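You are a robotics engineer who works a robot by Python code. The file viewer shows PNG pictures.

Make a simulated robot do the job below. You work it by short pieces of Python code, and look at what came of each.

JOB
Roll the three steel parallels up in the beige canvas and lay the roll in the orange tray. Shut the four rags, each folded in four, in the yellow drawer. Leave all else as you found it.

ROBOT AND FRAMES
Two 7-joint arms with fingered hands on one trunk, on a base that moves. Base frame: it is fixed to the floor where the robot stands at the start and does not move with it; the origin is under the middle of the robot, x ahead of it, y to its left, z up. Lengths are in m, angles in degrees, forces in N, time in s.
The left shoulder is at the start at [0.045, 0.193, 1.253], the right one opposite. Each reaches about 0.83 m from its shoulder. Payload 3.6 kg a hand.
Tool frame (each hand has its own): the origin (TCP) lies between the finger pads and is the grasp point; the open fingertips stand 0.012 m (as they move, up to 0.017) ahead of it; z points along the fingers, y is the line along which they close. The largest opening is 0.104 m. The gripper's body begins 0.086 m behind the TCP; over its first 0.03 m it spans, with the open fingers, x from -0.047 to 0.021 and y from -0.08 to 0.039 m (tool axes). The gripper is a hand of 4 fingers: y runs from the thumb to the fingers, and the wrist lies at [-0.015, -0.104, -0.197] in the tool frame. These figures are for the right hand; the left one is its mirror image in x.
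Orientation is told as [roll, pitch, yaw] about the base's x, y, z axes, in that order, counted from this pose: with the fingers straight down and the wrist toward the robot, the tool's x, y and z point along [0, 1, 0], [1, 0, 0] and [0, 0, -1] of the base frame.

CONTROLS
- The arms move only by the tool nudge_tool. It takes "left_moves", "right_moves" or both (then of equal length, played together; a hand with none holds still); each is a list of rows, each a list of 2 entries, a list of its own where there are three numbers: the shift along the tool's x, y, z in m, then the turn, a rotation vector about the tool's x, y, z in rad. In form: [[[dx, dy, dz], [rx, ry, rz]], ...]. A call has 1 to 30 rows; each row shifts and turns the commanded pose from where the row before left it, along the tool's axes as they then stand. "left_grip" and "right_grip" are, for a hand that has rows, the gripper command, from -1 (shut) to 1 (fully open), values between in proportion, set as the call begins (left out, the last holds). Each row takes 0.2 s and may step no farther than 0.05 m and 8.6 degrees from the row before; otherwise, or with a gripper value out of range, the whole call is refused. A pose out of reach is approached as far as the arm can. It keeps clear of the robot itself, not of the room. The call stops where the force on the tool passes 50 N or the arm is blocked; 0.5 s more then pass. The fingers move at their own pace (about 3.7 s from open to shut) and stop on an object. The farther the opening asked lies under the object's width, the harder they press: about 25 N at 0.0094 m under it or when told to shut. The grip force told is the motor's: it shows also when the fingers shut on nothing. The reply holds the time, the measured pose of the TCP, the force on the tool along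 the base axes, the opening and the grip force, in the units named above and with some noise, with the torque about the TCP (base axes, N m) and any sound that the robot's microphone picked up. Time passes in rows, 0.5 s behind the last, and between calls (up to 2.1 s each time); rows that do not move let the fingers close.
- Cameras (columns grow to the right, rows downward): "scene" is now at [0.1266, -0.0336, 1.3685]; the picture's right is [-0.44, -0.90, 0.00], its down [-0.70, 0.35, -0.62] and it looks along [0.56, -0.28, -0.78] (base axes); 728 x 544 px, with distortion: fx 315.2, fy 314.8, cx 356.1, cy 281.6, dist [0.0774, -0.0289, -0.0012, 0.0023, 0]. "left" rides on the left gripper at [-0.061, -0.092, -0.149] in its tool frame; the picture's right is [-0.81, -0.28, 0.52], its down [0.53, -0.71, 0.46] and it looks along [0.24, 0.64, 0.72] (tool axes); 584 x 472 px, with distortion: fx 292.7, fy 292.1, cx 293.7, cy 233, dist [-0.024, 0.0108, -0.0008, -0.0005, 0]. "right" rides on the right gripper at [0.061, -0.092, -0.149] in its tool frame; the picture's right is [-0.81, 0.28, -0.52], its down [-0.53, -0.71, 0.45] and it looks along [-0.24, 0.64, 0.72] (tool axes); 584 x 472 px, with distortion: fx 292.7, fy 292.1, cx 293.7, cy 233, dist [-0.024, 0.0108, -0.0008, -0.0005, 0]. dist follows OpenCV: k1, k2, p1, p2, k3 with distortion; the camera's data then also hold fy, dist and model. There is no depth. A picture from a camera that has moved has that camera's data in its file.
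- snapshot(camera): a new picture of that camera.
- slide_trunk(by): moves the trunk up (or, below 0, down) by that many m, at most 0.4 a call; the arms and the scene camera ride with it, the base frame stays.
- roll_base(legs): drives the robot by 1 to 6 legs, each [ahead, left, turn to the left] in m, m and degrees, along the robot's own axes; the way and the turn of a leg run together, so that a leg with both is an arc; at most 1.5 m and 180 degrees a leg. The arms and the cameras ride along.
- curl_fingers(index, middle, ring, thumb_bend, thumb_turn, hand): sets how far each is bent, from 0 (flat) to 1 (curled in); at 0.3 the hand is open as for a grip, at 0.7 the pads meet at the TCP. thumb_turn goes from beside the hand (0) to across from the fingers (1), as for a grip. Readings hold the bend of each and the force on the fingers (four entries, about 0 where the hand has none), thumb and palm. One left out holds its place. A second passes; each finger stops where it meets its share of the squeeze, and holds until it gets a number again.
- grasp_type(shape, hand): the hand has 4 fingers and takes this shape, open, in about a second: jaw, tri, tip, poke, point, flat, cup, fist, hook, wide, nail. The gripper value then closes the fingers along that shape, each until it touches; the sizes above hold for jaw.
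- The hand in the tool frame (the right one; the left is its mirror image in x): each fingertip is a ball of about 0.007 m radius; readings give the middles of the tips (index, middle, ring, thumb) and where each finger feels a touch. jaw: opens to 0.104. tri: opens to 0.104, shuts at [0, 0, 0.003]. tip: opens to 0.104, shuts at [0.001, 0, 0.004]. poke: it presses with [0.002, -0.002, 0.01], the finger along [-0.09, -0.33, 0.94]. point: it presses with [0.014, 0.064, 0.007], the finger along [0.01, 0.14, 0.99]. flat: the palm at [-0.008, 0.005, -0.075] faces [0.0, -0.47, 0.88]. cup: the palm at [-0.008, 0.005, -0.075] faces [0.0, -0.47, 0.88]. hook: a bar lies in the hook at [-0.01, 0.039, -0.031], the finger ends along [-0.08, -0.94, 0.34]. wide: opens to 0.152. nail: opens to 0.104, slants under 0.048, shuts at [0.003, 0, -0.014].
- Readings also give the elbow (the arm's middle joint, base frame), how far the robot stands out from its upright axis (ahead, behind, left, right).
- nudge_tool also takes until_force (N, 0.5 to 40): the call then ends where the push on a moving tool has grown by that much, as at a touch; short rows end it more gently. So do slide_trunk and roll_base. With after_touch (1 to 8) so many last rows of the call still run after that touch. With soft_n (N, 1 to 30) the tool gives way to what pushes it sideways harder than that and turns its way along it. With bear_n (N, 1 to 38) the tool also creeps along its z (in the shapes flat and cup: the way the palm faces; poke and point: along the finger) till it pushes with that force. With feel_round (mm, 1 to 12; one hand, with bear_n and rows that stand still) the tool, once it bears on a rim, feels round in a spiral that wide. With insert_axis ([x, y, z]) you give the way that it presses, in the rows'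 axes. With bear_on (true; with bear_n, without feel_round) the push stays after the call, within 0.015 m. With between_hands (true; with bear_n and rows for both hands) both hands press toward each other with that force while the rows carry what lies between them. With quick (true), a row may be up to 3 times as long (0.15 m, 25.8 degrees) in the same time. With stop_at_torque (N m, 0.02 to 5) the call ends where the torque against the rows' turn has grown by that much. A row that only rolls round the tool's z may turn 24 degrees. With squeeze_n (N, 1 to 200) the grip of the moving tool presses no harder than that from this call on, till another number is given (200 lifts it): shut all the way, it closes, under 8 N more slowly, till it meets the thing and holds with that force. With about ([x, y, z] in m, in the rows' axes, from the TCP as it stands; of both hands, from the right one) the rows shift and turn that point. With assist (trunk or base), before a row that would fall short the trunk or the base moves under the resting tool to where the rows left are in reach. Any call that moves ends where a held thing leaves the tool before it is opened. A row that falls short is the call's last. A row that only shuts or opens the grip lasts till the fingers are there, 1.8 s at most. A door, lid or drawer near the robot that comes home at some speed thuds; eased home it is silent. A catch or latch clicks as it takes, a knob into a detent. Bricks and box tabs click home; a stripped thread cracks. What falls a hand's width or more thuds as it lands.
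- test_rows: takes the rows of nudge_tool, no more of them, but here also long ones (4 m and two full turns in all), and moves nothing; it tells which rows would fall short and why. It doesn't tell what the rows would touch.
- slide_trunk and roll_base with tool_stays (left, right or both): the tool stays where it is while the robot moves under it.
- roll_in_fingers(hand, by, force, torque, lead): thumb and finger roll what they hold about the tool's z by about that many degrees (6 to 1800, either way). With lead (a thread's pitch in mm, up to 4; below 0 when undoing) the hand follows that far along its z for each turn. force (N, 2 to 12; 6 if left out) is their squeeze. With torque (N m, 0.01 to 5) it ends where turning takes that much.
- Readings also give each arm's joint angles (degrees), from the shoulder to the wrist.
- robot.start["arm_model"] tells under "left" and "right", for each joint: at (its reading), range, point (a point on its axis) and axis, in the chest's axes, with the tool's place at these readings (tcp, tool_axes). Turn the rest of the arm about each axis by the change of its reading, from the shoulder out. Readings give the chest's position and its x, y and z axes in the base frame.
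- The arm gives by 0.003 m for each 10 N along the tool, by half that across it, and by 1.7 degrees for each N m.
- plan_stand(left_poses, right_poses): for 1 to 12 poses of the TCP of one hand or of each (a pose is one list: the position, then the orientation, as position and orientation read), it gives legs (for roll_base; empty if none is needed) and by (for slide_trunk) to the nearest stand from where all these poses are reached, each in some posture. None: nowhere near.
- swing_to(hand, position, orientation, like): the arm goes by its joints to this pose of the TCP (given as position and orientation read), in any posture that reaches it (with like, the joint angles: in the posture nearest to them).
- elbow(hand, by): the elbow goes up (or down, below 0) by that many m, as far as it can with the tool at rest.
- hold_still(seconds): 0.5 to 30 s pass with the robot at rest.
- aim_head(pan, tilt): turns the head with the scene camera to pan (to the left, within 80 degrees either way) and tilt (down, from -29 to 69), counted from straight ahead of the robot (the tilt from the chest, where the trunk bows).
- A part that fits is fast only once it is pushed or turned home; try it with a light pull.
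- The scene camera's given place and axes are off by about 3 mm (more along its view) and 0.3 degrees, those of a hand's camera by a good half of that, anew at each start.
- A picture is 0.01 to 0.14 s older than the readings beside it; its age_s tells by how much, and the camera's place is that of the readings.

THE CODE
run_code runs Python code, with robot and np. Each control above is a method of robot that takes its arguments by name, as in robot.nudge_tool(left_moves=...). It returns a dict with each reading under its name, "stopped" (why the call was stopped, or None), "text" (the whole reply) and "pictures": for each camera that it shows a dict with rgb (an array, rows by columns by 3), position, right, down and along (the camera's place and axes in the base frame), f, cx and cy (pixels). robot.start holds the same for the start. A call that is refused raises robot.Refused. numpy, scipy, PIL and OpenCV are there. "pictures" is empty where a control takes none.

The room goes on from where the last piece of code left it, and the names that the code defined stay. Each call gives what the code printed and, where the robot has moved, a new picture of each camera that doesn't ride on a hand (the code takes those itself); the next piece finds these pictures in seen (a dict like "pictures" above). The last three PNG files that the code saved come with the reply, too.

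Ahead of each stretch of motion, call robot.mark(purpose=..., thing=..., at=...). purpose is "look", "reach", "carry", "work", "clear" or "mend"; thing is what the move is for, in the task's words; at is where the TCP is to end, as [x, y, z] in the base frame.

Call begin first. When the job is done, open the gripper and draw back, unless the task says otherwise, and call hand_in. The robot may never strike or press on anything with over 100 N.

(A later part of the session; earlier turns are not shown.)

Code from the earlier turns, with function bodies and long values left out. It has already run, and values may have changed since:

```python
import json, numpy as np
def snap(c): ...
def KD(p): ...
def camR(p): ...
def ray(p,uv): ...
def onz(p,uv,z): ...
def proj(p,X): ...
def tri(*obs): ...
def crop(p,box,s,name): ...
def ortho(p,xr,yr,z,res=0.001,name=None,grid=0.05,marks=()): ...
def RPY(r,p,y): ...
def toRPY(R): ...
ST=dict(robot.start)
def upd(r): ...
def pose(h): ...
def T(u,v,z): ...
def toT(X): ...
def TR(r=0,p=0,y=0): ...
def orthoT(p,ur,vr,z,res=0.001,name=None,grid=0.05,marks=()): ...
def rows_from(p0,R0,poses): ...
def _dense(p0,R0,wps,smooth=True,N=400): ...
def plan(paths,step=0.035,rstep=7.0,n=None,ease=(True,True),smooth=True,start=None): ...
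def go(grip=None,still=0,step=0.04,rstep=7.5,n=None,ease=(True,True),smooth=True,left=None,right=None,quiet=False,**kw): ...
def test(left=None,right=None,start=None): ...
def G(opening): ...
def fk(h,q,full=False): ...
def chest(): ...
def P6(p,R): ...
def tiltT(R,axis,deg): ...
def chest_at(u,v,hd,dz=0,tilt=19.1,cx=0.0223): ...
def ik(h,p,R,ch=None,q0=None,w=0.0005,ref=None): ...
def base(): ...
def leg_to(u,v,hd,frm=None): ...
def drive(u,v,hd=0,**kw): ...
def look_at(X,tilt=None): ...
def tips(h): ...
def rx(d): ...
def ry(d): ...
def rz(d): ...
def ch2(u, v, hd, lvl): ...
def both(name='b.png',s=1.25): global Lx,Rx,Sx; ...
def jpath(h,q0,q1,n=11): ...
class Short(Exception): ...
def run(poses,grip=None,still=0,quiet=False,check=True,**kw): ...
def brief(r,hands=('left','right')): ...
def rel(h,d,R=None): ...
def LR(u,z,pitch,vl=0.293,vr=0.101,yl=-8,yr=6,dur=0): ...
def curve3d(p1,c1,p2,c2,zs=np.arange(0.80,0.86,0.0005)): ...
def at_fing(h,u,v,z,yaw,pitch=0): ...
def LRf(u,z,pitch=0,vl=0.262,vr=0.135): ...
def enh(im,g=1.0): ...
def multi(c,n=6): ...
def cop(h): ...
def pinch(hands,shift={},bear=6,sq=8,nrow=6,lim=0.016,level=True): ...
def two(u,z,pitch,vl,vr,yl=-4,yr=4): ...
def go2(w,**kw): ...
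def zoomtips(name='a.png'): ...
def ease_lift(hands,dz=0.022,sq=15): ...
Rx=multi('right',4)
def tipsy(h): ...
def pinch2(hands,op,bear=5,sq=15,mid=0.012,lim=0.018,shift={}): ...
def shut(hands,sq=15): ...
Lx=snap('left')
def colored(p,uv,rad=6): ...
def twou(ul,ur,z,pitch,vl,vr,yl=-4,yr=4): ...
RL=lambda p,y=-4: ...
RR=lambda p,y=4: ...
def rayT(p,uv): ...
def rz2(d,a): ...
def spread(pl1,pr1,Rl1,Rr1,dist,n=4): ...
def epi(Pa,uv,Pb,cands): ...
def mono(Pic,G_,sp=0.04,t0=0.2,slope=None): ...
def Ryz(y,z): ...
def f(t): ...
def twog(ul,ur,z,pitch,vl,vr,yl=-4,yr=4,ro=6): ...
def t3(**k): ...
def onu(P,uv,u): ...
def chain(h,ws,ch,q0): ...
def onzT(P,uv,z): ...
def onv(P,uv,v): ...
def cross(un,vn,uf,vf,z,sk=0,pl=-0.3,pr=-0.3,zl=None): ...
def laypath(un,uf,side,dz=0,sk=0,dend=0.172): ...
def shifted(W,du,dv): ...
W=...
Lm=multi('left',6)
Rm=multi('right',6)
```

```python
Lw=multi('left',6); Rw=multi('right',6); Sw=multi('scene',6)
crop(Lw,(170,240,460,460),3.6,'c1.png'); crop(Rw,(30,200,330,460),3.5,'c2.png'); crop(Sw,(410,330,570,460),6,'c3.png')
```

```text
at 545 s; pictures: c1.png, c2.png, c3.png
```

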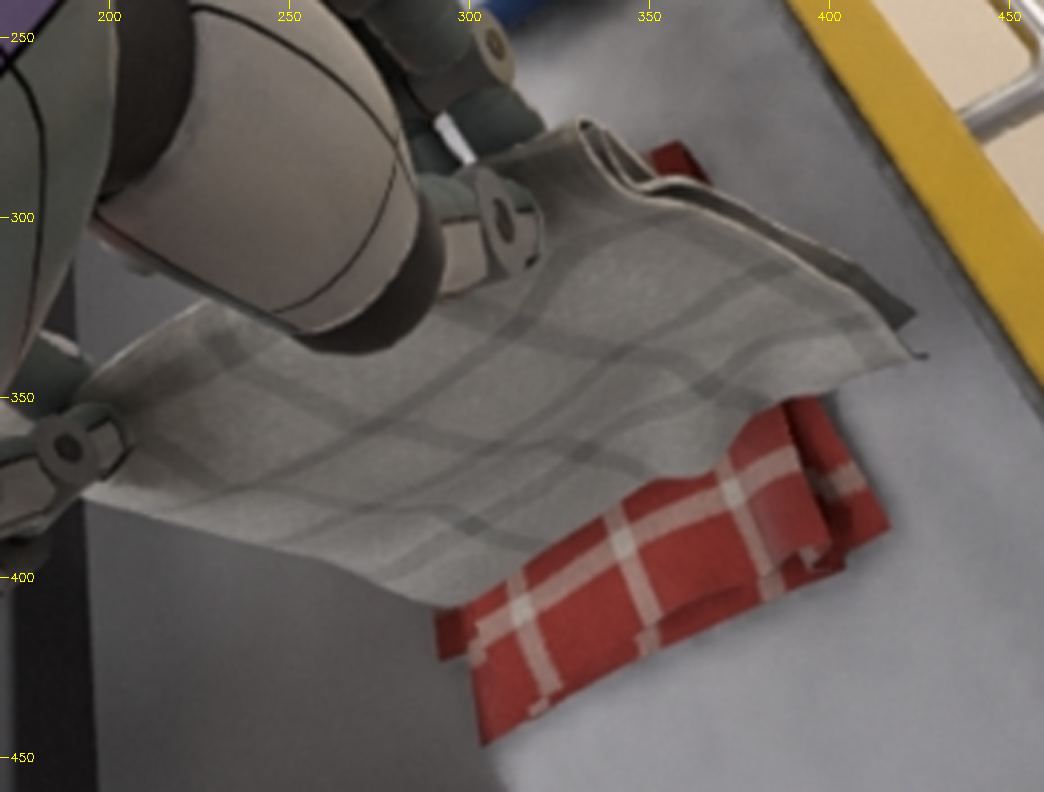

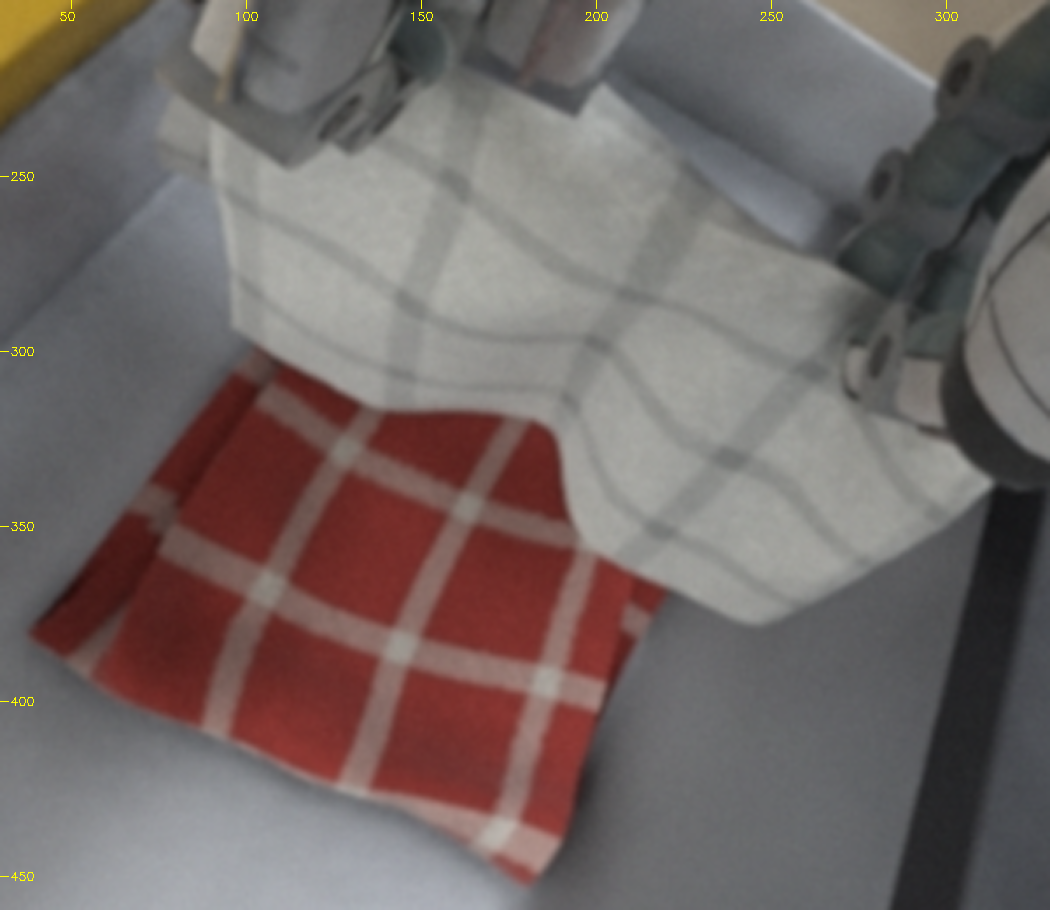

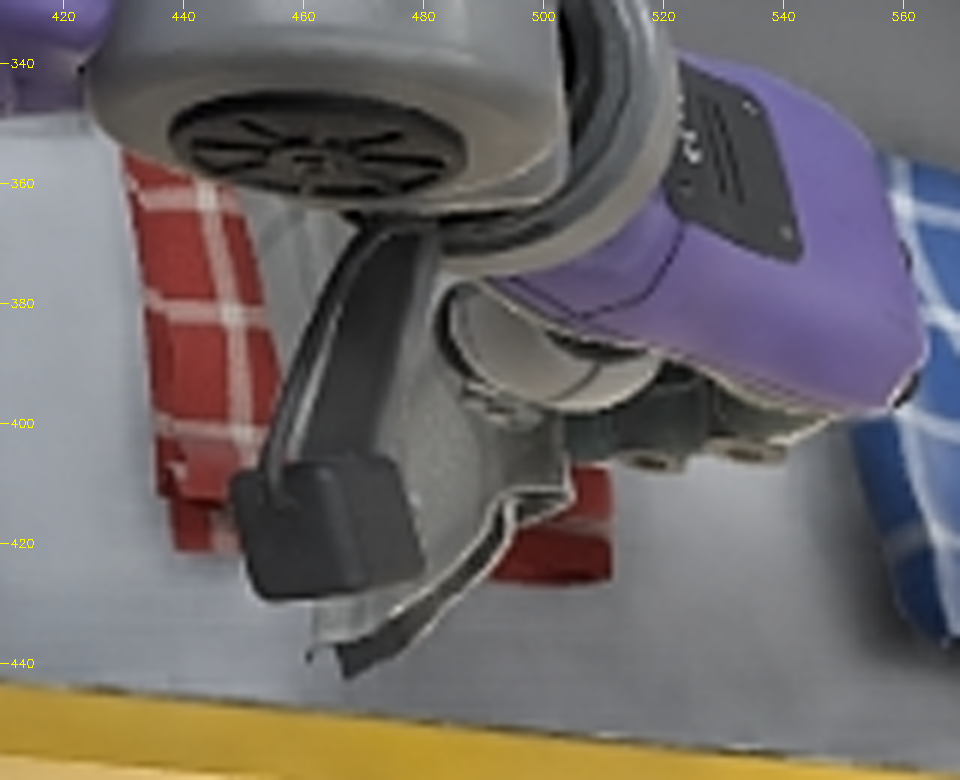

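```python
print('red near-left low',t3(L=(417,386),S=(438.5,421)))
print('red near-right',t3(R=(38.5,380),S=(511,426)), t3(L=(358,279),R=(38.5,380)))
print('white hem near a',t3(L=(424,326),S=(467,442.5)))
print('white hem near b',t3(L=(427,339),S=(461,439.5)))
print('white hem far',t3(L=(295,408),R=(246,378)))
for px in[(303,446),(291,423),(417,386)]: print(toT(onz(Lw,px,0.655)).round(3) if 'onz' in globals() else onzT(Lw,px,0.655))
for px in[(38.5,380),(181,452),(220,368),(103,300)]: print(np.round(onzT(Rw,px,0.657),3))
```

```text
red near-left low (array([-0.1755, -0.255 ,  0.6446]), [0.0017, 0.0017])
red near-right (array([-0.1746, -0.3843,  0.6593]), [0.0022, 0.0022]) (array([-0.1723, -0.3834,  0.6648]), [0.0004, 0.0004])
white hem near a (array([-0.2126, -0.2978,  0.6686]), [0.0003, 0.0003])
white hem near b (array([-0.2099, -0.2831,  0.6814]), [0.0013, 0.0013])
white hem far (array([ 0.0194, -0.297 ,  0.5782]), [0.0097, 0.0097])
[-0.033 -0.245  0.655]
[-0.024 -0.27   0.655]
[-0.175 -0.253  0.655]
[-0.173 -0.383  0.657]
[-0.035 -0.393  0.657]
[-0.033 -0.314  0.657]
[-0.173 -0.305  0.657]
at 545 s; pictures: none, as the robot has not moved
```

```python
def onv(P,uv,v):
    o,d=rayT(P,uv); return (o+d*(v-o[1])/d[1]).round(4)
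for v in(-0.29,-0.30,-0.31):
    print(v,'L',[onv(Lw,p,v) for p in[(295,408),(360,372),(422,340),(424,326)]],'\n   R',[onv(Rw,p,v) for p in[(246,378),(195,355),(186,323),(135,317),(96,293)]])
for z in(0.68,0.695):
    print(z,'L',[onzT(Lw,p,z) for p in[(295,408),(345,374),(365,370),(385,352),(422,340),(424,326)]],'\n   R',[onzT(Rw,p,z) for p in[(246,378),(195,355),(186,323),(135,317),(96,293)]])
```

```text
-0.29 L [array([-0.0156, -0.29  ,  0.6217]), array([-0.1228, -0.29  ,  0.6451]), array([-0.2024, -0.29  ,  0.6532]), array([-0.2139, -0.29  ,  0.6954])] 
   R [array([ 0.0329, -0.29  ,  0.5673]), array([-0.0466, -0.29  ,  0.5591]), array([-0.0902, -0.29  ,  0.665 ]), array([-0.1403, -0.29  ,  0.5966]), array([-0.1899, -0.29  ,  0.6135])]
-0.3 L [array([ 0.0098, -0.3   ,  0.5769]), array([-0.1102, -0.3   ,  0.6031]), array([-0.1993, -0.3   ,  0.6121]), array([-0.2121, -0.3   ,  0.6593])] 
   R [array([ 0.0176, -0.3   ,  0.6091]), array([-0.0543, -0.3   ,  0.6017]), array([-0.0936, -0.3   ,  0.6974]), array([-0.1389, -0.3   ,  0.6356]), array([-0.1837, -0.3   ,  0.6508])]
-0.31 L [array([ 0.0351, -0.31  ,  0.532 ]), array([-0.0976, -0.31  ,  0.561 ]), array([-0.1961, -0.31  ,  0.571 ]), array([-0.2103, -0.31  ,  0.6233])] 
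   R [array([ 0.0023, -0.31  ,  0.6508]), array([-0.0619, -0.31  ,  0.6443]), array([-0.097 , -0.31  ,  0.7297]), array([-0.1374, -0.31  ,  0.6745]), array([-0.1774, -0.31  ,  0.6881])]
0.68 L [array([-0.0486, -0.277 ,  0.68  ]), array([-0.1171, -0.2863,  0.68  ]), array([-0.1391, -0.2814,  0.68  ]), array([-0.1661, -0.2885,  0.68  ]), array([-0.2045, -0.2835,  0.68  ]), array([-0.2131, -0.2943,  0.68  ])] 
   R [array([-0.0084, -0.317 ,  0.68  ]), array([-0.0683, -0.3184,  0.68  ]), array([-0.0918, -0.2946,  0.68  ]), array([-0.1372, -0.3114,  0.68  ]), array([-0.1788, -0.3078,  0.68  ])]
0.695 L [array([-0.0571, -0.2737,  0.695 ]), array([-0.1223, -0.2825,  0.695 ]), array([-0.1433, -0.2778,  0.695 ]), array([-0.1691, -0.2846,  0.695 ]), array([-0.2056, -0.2798,  0.695 ]), array([-0.2139, -0.2901,  0.695 ])] 
   R [array([-0.0139, -0.3206,  0.695 ]), array([-0.0709, -0.3219,  0.695 ]), array([-0.0933, -0.2993,  0.695 ]), array([-0.1367, -0.3153,  0.695 ]), array([-0.1763, -0.3118,  0.695 ])]
at 545 s; pictures: none, as the robot has not moved
```

```python
un,uf=-0.168,-0.064
PA=[(-0.36,0.85),(-0.41,0.84),(-0.425,0.818),(-0.39,0.808),(-0.345,0.797)]
PB=[(-0.305,0.775),(-0.265,0.735),(-0.225,0.69)]
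W=[cross(un,v,uf,v,z) for v,z in PA+PB]
test(left=[a for a,b in W],right=[b for a,b in W])
print(ST['left_elbow'] if 'left_elbow' in ST else [k for k in ST])
```

```text
every row is in reach
[0.525, 0.121, 1.006]
at 545 s; pictures: scene
```

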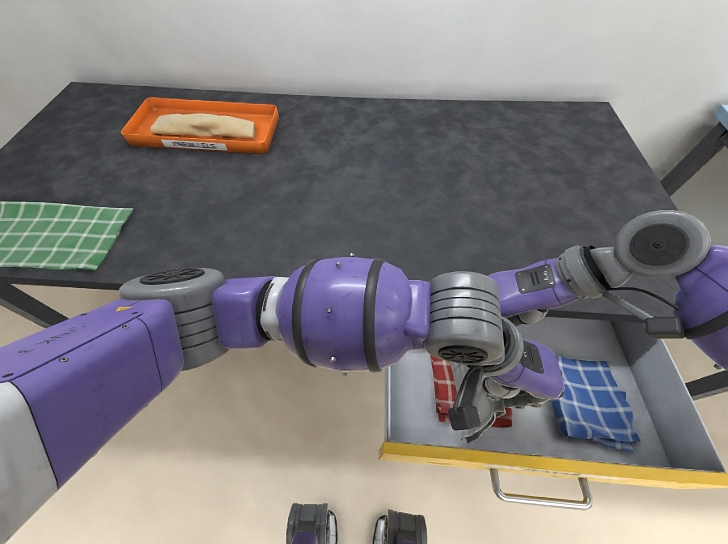

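```python
robot.mark(purpose='mend',thing='white rag',at=[float(x) for x in T(un,-0.225,0.69)])
r=go2([cross(un,v,uf,v,z) for v,z in PA],step=0.014)
both('b.png')
```

```text
t=549.0 stopped=None
 left: T[-0.1686 -0.3454  0.7972] rpyT[  0.1  -0.2 -90. ] F[1.1, 0.2, -0.7] open 0.0025 gf 15.3 ff [0.0, 0.1, 0.1, 0.1, 0.0, 0.0] q[71, -1, -90, 93, 44, -56, 4]
 right: T[-0.0641 -0.3445  0.7969] rpyT[ 0.4 -0.3 90. ] F[-1.2, 0.5, -0.3] open 0.0029 gf 14.9 ff [0.1, 0.1, 0.1, 0.0, 0.1, 0.1] q[42, 59, -38, 100, 94, -66, -73]
at 549 s; pictures: scene, b.png
```

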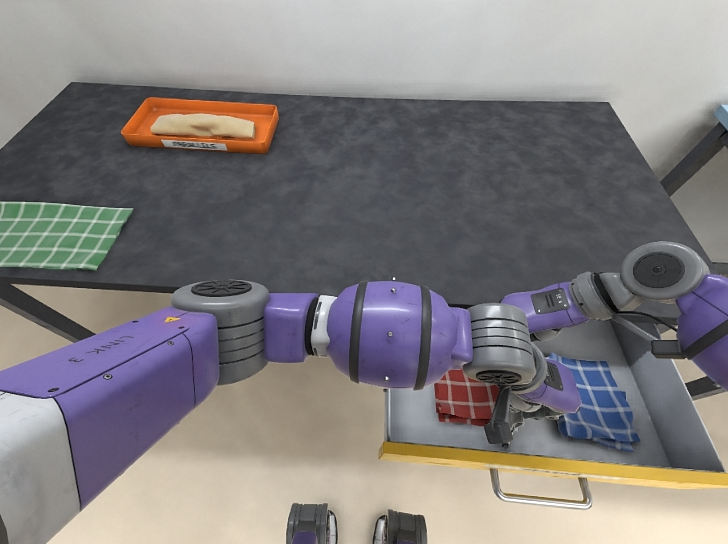

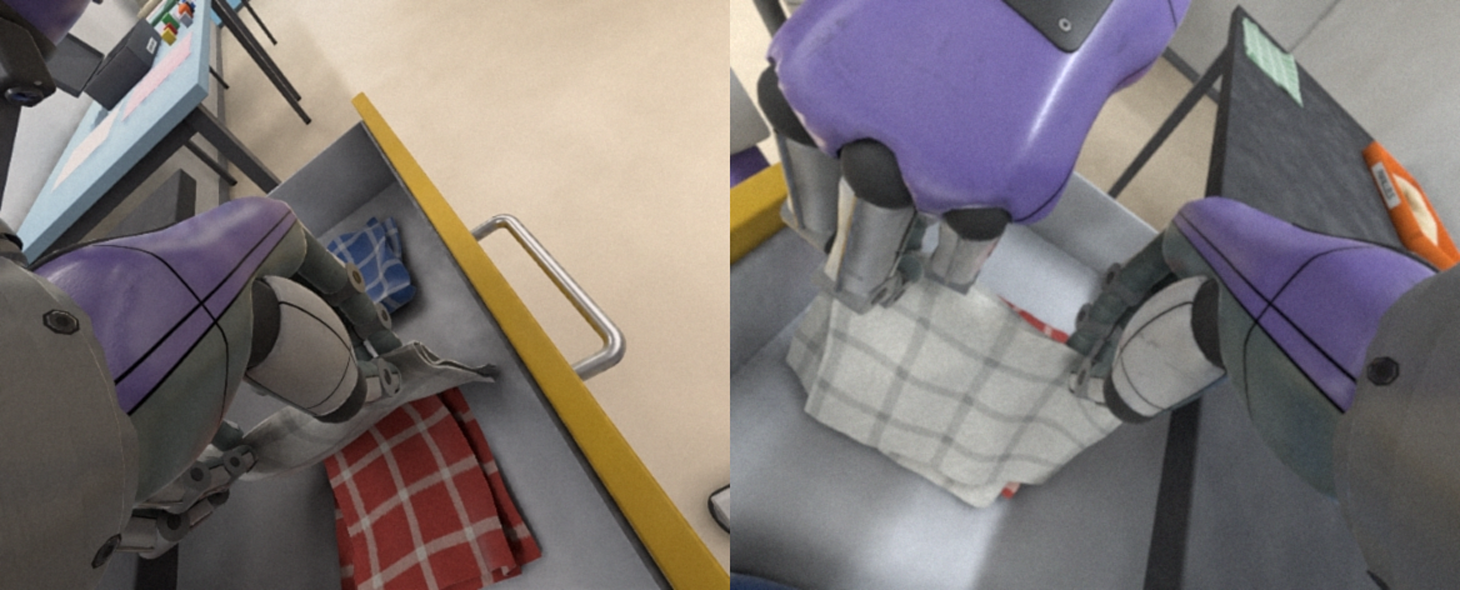

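```python
print([onzT(Rx,p,0.655) for p in[(62,328),(130,365),(200,404),(46,290)]])
r=go2([cross(un,v,uf,v,z) for v,z in PB],step=0.016)
both('b.png')
```

```text
[array([-0.1782, -0.3934,  0.655 ]), array([-0.1191, -0.3973,  0.655 ]), array([-0.0516, -0.4026,  0.655 ]), array([-0.2063, -0.374 ,  0.655 ])]
t=552.1 stopped=None
 left: T[-0.1682 -0.2252  0.6896] rpyT[ -0.4  -0.3 -90. ] F[1.7, -0.2, -0.8] open 0.0025 gf 15.0 ff [0.0, 0.1, 0.0, 0.0, 0.0, 0.0] q[64, 18, -95, 95, 44, -40, -7]
 right: T[-0.0635 -0.2252  0.6903] rpyT[ 0.  -0.4 90. ] F[-1.4, 0.7, -0.1] open 0.0029 gf 15.2 ff [0.1, 0.0, 0.0, 0.1, 0.1, 0.0] q[44, 39, -49, 89, 77, -57, -68]
at 552 s; pictures: scene, b.png
```

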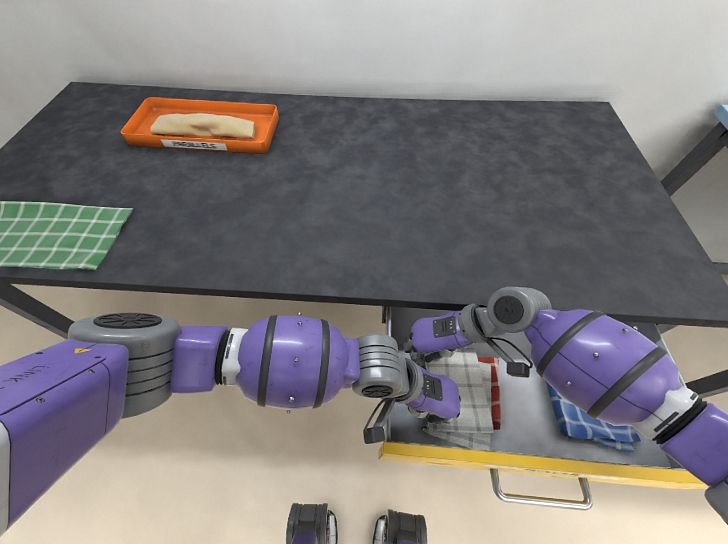

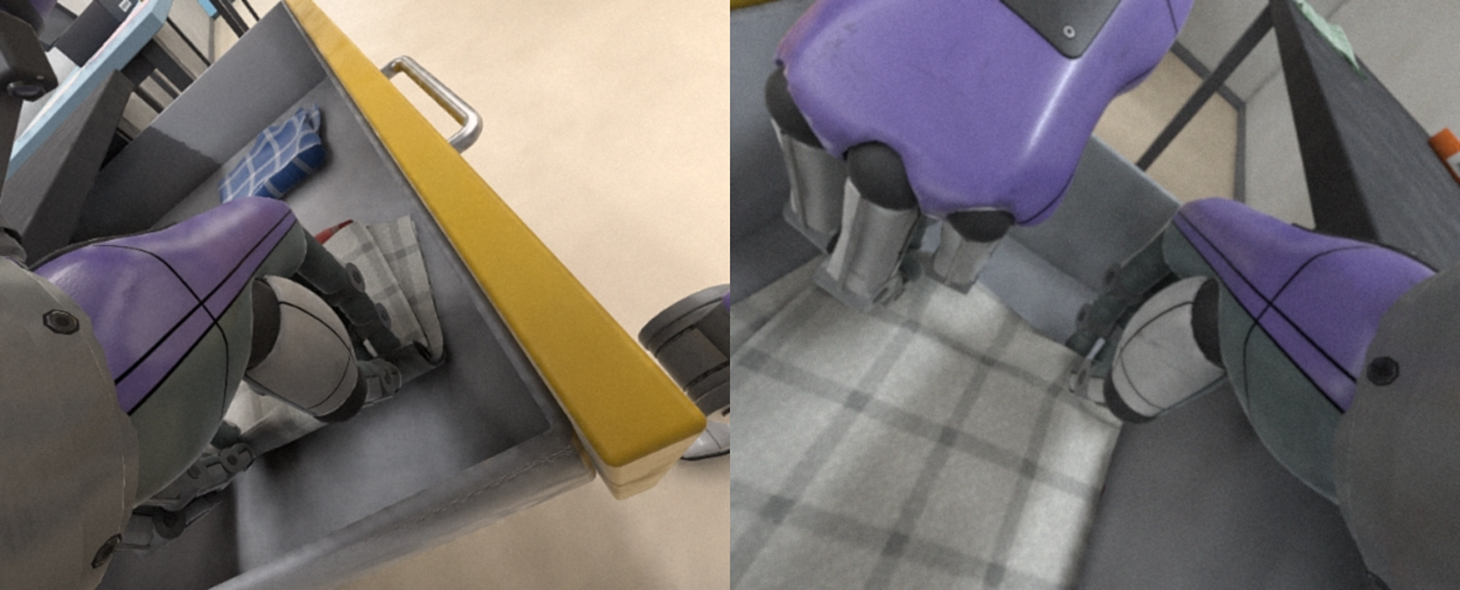

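```python
Lw=multi('left',6); Rw=multi('right',6); Sw=multi('scene',6)
crop(Lw,(240,155,380,310),6,'c1.png'); crop(Sw,(410,330,530,460),7,'c3.png')
orthoT(Sw,(-0.26,0.02),(-0.46,-0.12),0.662,0.0004,'o.png')
```

```text
at 552 s; pictures: c1.png, c3.png, o.png
```

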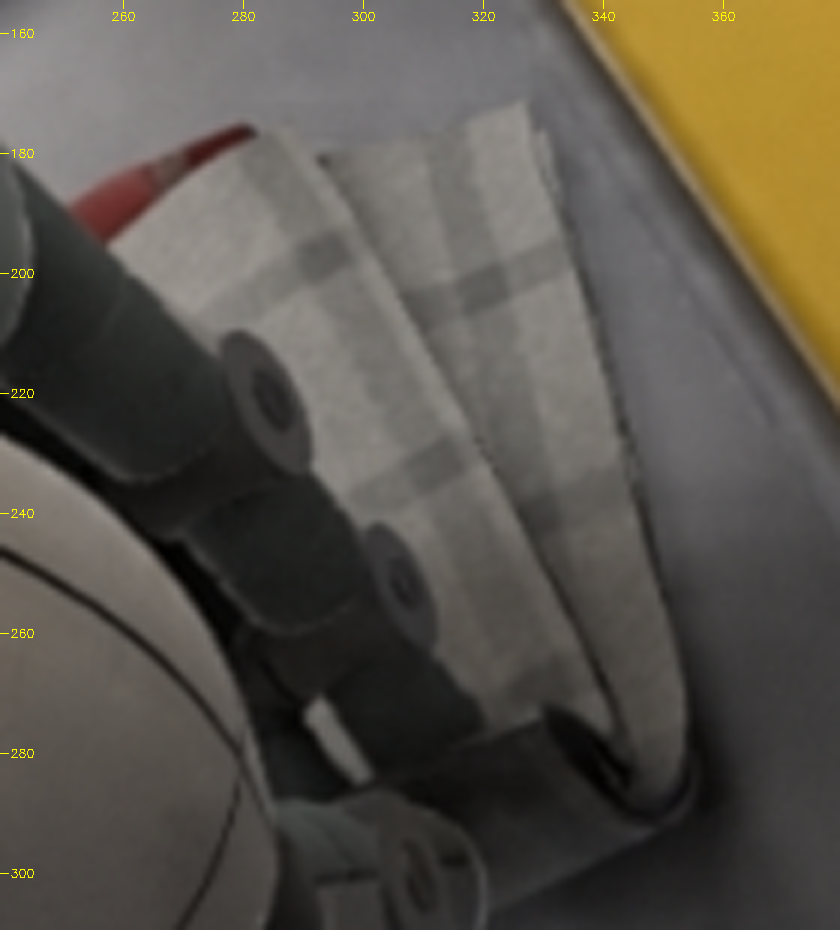

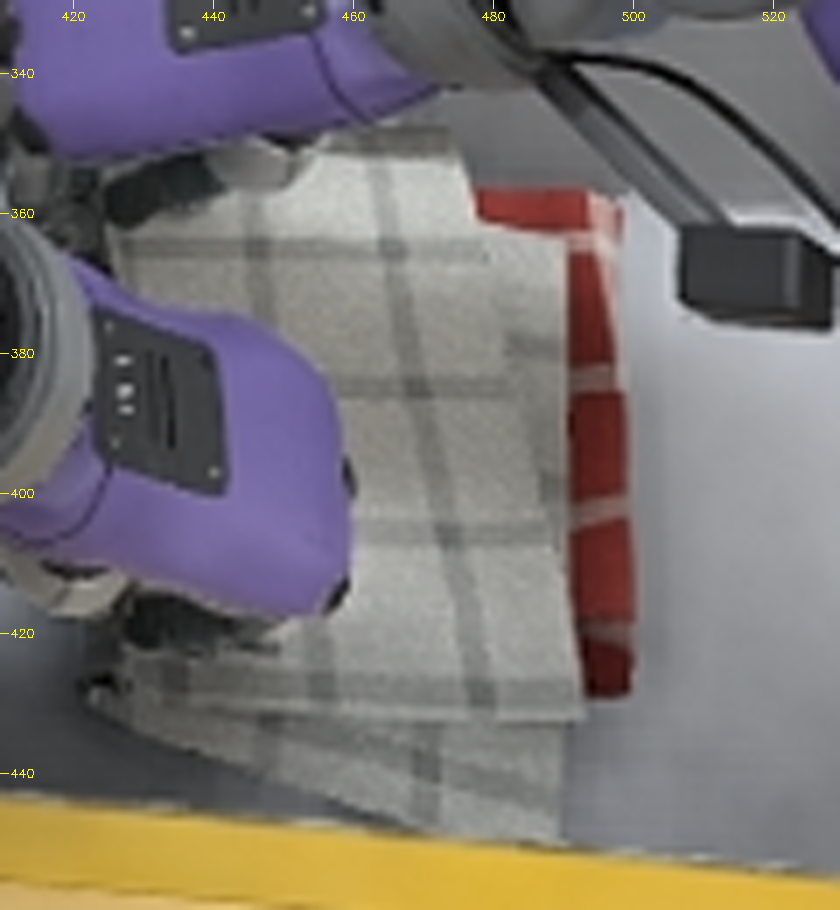

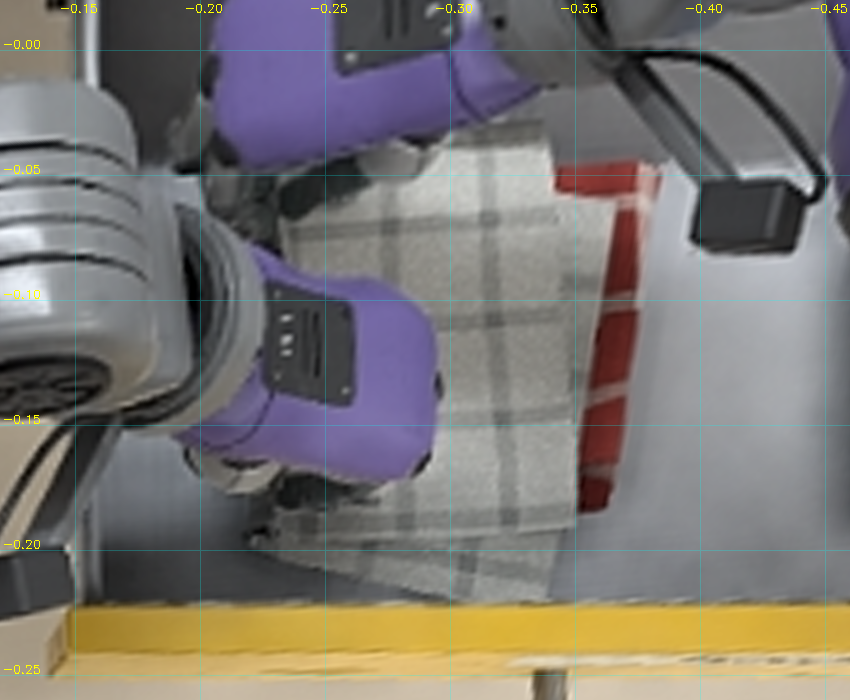

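```python
robot.mark(purpose='clear',thing='white rag',at=[float(x) for x in T(0.0,-0.13,0.91)])
r=go2([cross(un,-0.221,uf,-0.221,0.692)],n=4,grip=G(0.028))
r=go2([cross(un,-0.213,uf,-0.213,0.72),cross(un,-0.211,uf,-0.211,0.77)],step=0.025)
both('b.png')
```

```text
t=553.2 stopped=None
 left: T[-0.168  -0.2214  0.6916] rpyT[  0.1  -0.2 -90.1] F[0.1, 0.5, -0.6] open 0.0298 gf 0.1 ff [0.0, 0.0, 0.0, 0.0, 0.0, 0.0] q[63, 19, -95, 96, 43, -40, -7]
 right: T[-0.0633 -0.2215  0.6915] rpyT[-0.1 -0.3 90. ] F[0.2, 0.3, -0.3] open 0.0291 gf 0.1 ff [0.1, 0.0, 0.0, 0.1, 0.1, 0.0] q[44, 38, -49, 89, 76, -57, -67]
t=554.6 stopped=None
 left: T[-0.1687 -0.2102  0.7704] rpyT[  0.1  -0.2 -90. ] F[-0.1, 0.4, -0.9] open 0.0294 gf 0.0 ff [0.0, 0.0, 0.0, 0.0, 0.0, 0.1] q[68, 24, -91, 112, 44, -51, -1]
 right: T[-0.0644 -0.2106  0.7708] rpyT[-0.1 -0.3 89.9] F[0.1, 0.2, -0.4] open 0.0293 gf 0.1 ff [0.0, 0.0, 0.0, 0.0, 0.0, 0.0] q[47, 43, -47, 104, 75, -64, -54]
at 555 s; pictures: scene, b.png
```

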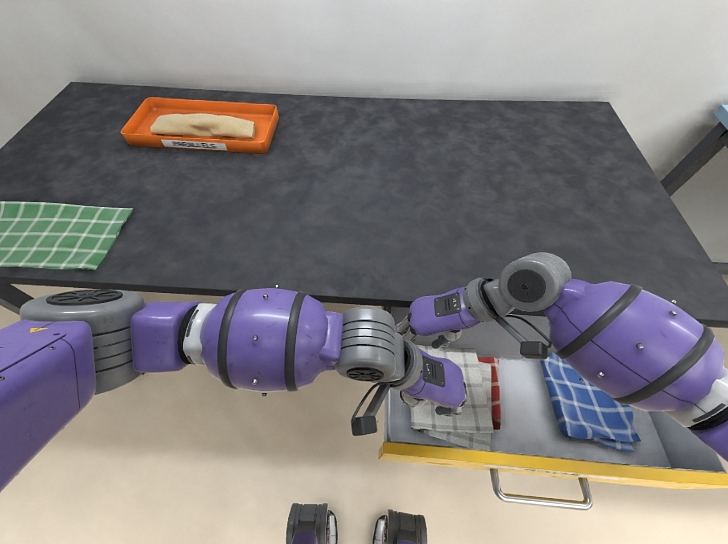

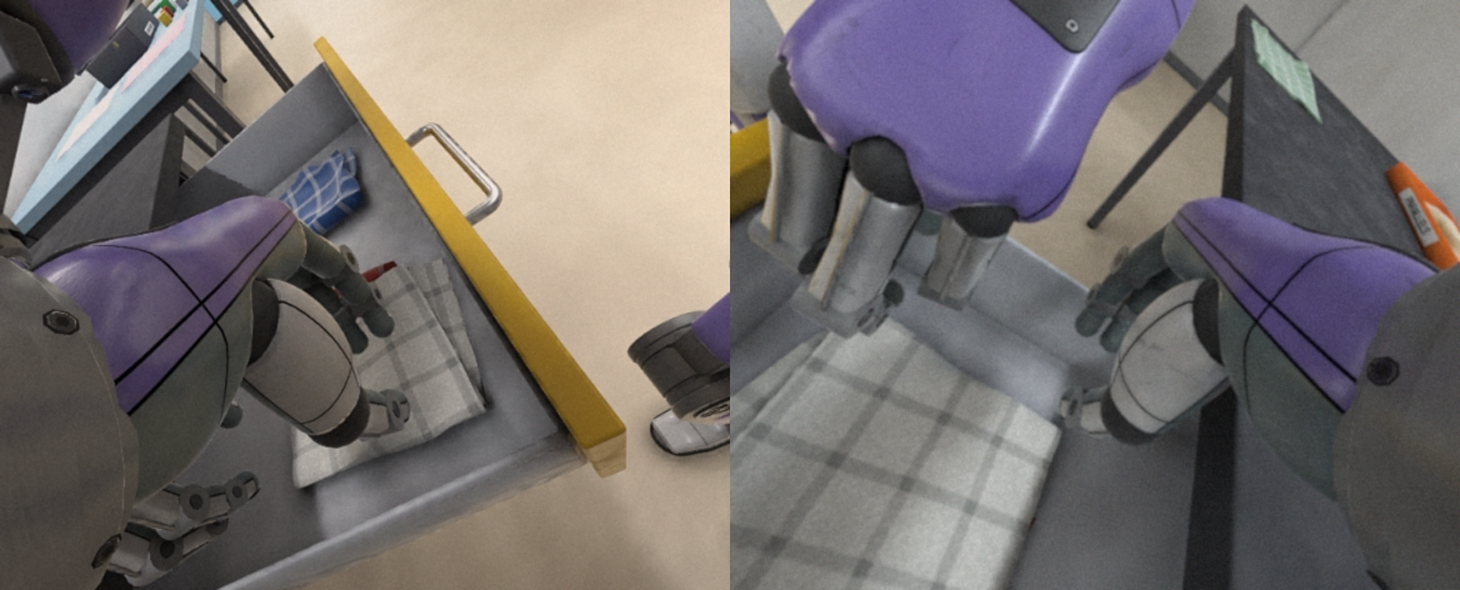

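```python
robot.mark(purpose='reach',thing='green rag',at=[float(x) for x in T(0.05,0.567,0.8135)])
bu,bv,_=base()
r=go2([cross(-0.15,-0.195,-0.046,-0.195,0.85),cross(-0.07,-0.14,0.034,-0.15,0.905),cross(bu+0.45,bv+0.005,bu+0.555,bv-0.005,0.915)],grip=G(0.04))
Sw=multi('scene',6)
orthoT(Sw,(-0.26,0.02),(-0.68,-0.12),0.664,0.0005,'o.png')
```

```text
t=557.0 stopped=None
 left: T[ 0.001  -0.1032  0.9149] rpyT[ -0.1  -0.5 -90.2] F[0.0, 0.5, -0.7] open 0.0403 gf 0.1 ff [0.0, 0.0, 0.0, 0.0, 0.0, 0.0] q[89, 36, -75, 102, 89, -60, -32]
 right: T[ 0.1063 -0.113   0.9146] rpyT[ 0.  -0.4 90. ] F[0.0, 0.4, -0.3] open 0.04 gf 0.0 ff [0.0, 0.0, 0.0, 0.1, 0.1, 0.0] q[80, 17, -48, 71, 78, -81, -52]
at 557 s; pictures: scene, o.png
```

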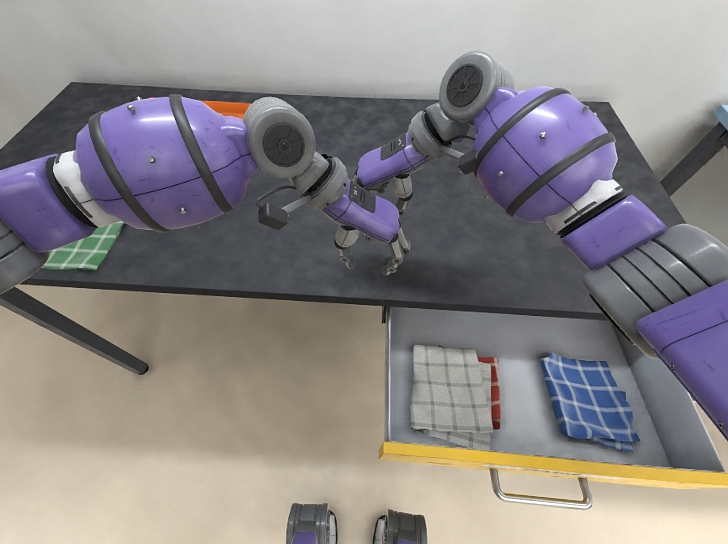

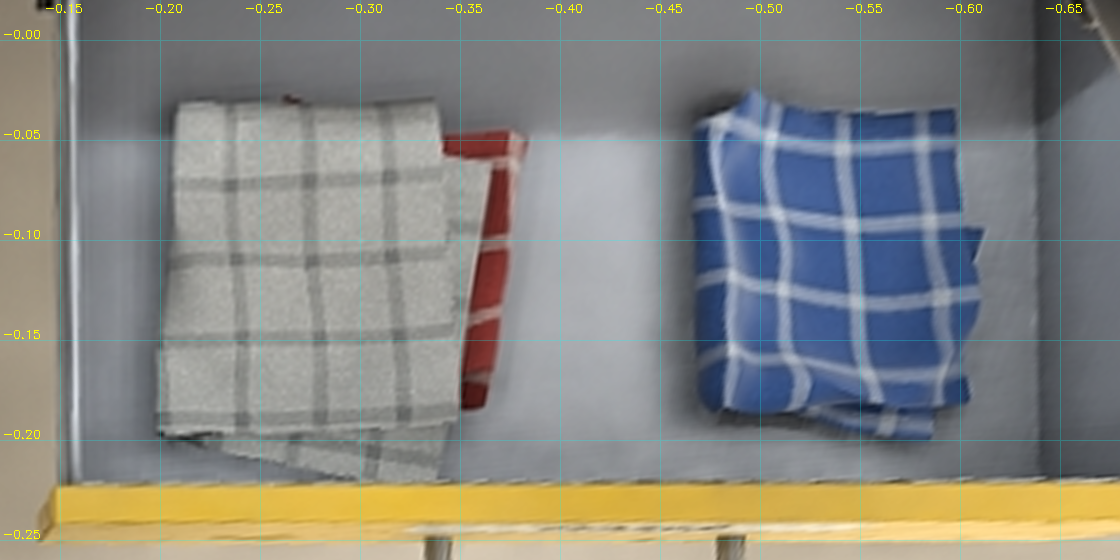

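```python
Sw=multi('scene',12); Lw=multi('left',12)
crop(Sw,(525,340,655,460),8,'c1.png')
c=proj(Lw,T(-0.11,-0.54,0.66)); print(c)
cx,cy=[int(x) for x in np.ravel(c)[:2]]
crop(Lw,(cx-70,cy-60,cx+70,cy+60),7,'c2.png')
c=proj(Lx,T(-0.11,-0.54,0.66)); cx,cy=[int(x) for x in np.ravel(c)[:2]]
crop(Lx,(cx-70,cy-60,cx+70,cy+60),7,'c3.png')
```

```text
[343.0839 132.4878]
at 557 s; pictures: c1.png, c2.png, c3.png
```

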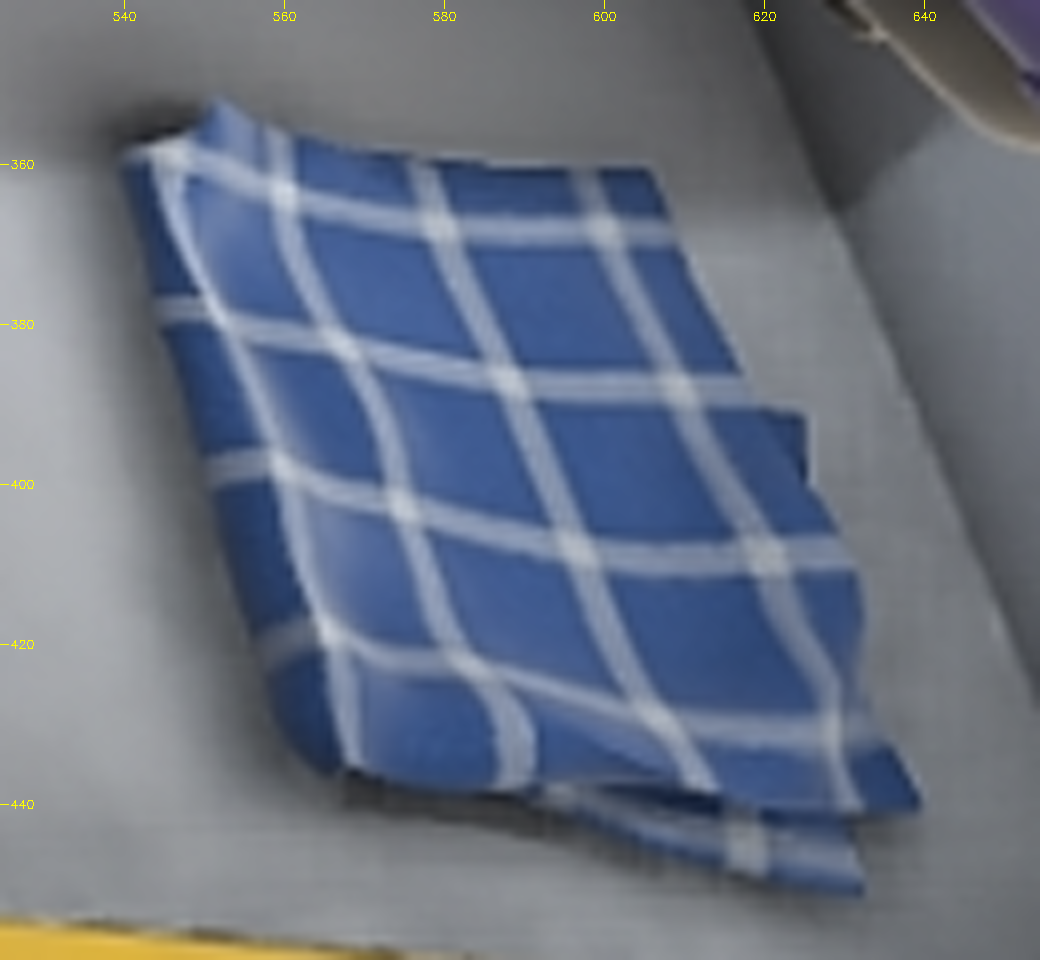

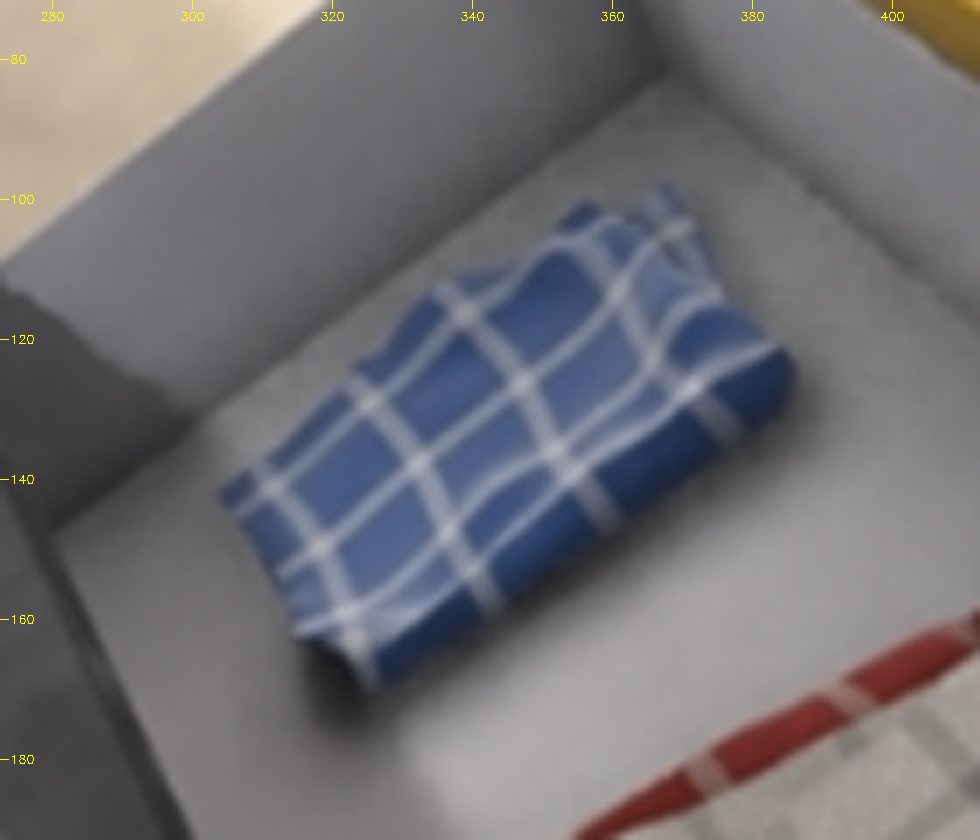

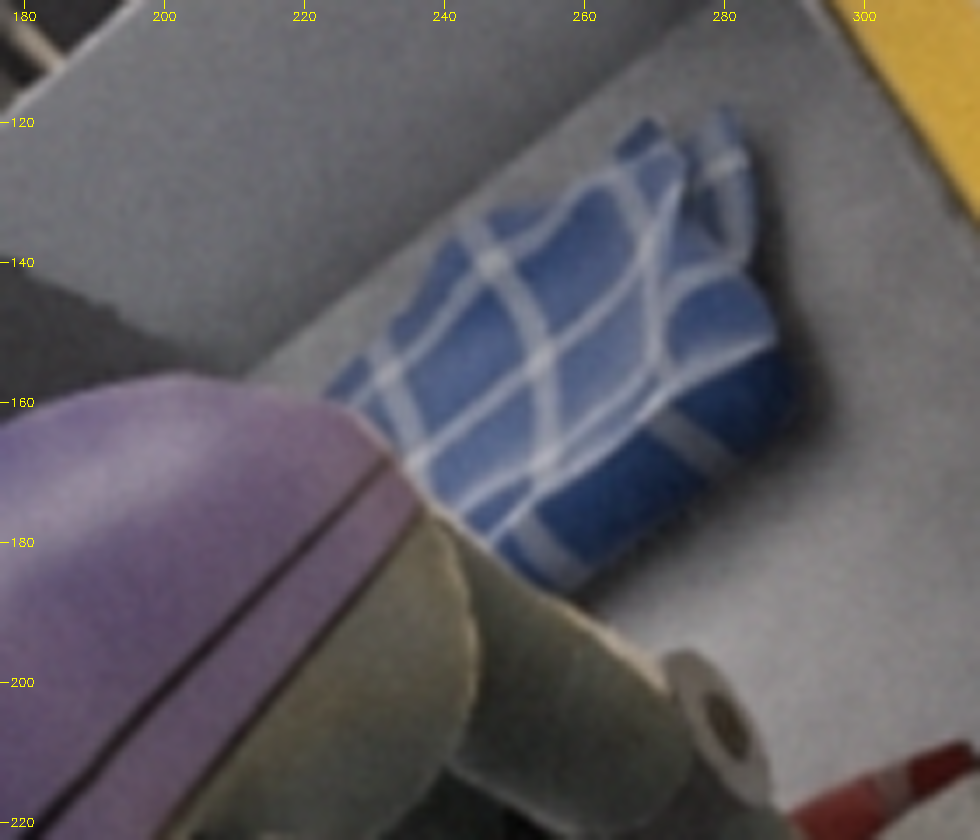

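```python
Sg=[[(545.5,358.5),(560,363.5),(579.5,368),(599.5,368)],[(552,379),(567,383),(588,387),(609,388)],[(559.5,398),(574.5,402.5),(596.5,408),(620.5,409)],[(565.5,419),(582,422.5),(606,429.5),(628.5,431)]]
Lg=[[(323.5,163),(322,159),(318,150),(311.5,141.5)],[(340,153),(336.5,148),(332,138),(325.5,129)],[(354,139.5),(351.5,136),(347,126.5),(339,116.5)],[(371.5,127),(366,122.5),(361,113.5),(355.5,106.5)]]
for a,b in zip(Sg,Lg):
    print([ (t3(S=s,L=l)[0].round(3).tolist(),round(t3(S=s,L=l)[1][0],4)) for s,l in zip(a,b)])
print(t3(S=(606,361),L=(304,142.5)),t3(S=(639.5,440),L=(357,100.5)),t3(S=(632.5,451),L=(368,98)),t3(S=(552,352),L=(314.5,162.5)))
```

```text
[([-0.043, -0.474, 0.676], 0.0016), ([-0.044, -0.511, 0.656], 0.0015), ([-0.047, -0.552, 0.65], 0.0023), ([-0.045, -0.59, 0.652], 0.0019)]
[([-0.081, -0.481, 0.666], 0.0018), ([-0.082, -0.516, 0.653], 0.0022), ([-0.087, -0.554, 0.653], 0.002), ([-0.086, -0.591, 0.657], 0.0018)]
[([-0.118, -0.483, 0.672], 0.0026), ([-0.12, -0.517, 0.656], 0.0017), ([-0.126, -0.557, 0.652], 0.0017), ([-0.126, -0.596, 0.659], 0.0015)]
[([-0.157, -0.481, 0.675], 0.0017), ([-0.158, -0.515, 0.664], 0.0019), ([-0.164, -0.558, 0.658], 0.0019), ([-0.165, -0.596, 0.656], 0.0007)]
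(array([-0.0282, -0.6093,  0.6497]), [0.0012, 0.0012]) (array([-0.1777, -0.6119,  0.6547]), [0.0006, 0.0006]) (array([-0.1972, -0.5914,  0.6566]), [0.001, 0.001]) (array([-0.0287, -0.489 ,  0.6781]), [0.0018, 0.0018])
at 557 s; pictures: none, as the robot has not moved
```

```python
r=drive(-0.403,0.567,0)
Sw=multi('scene',6); Lw=multi('left',4); Rw=multi('right',4)
orthoT(Sw,(-0.05,0.30),(0.35,0.80),0.804,0.0006,'o.png')
orthoT(Lw,(-0.05,0.30),(0.35,0.80),0.804,0.0006,'o2.png')
orthoT(Rw,(-0.05,0.30),(0.35,0.80),0.804,0.0006,'o3.png')
```

```text
t=563.2 stopped=None
 left: T[0.0473 0.5685 0.915 ] rpyT[ -0.1  -0.5 -90.2] F[0.1, 0.5, -0.9] open 0.0403 gf 0.0 ff [0.1, 0.1, 0.0, 0.1, 0.0, 0.0] q[89, 36, -75, 102, 89, -60, -32]
 right: T[0.1521 0.5585 0.9147] rpyT[-0.1 -0.3 90. ] F[0.1, 0.5, -0.3] open 0.04 gf 0.0 ff [0.0, 0.0, 0.0, 0.0, 0.0, 0.1] q[80, 17, -48, 71, 78, -81, -52]
base [-0.4    0.567  0.04 ] out [0.62, 0.26, 0.42, 0.34]
at 563 s; pictures: scene, o.png, o2.png, o3.png
```

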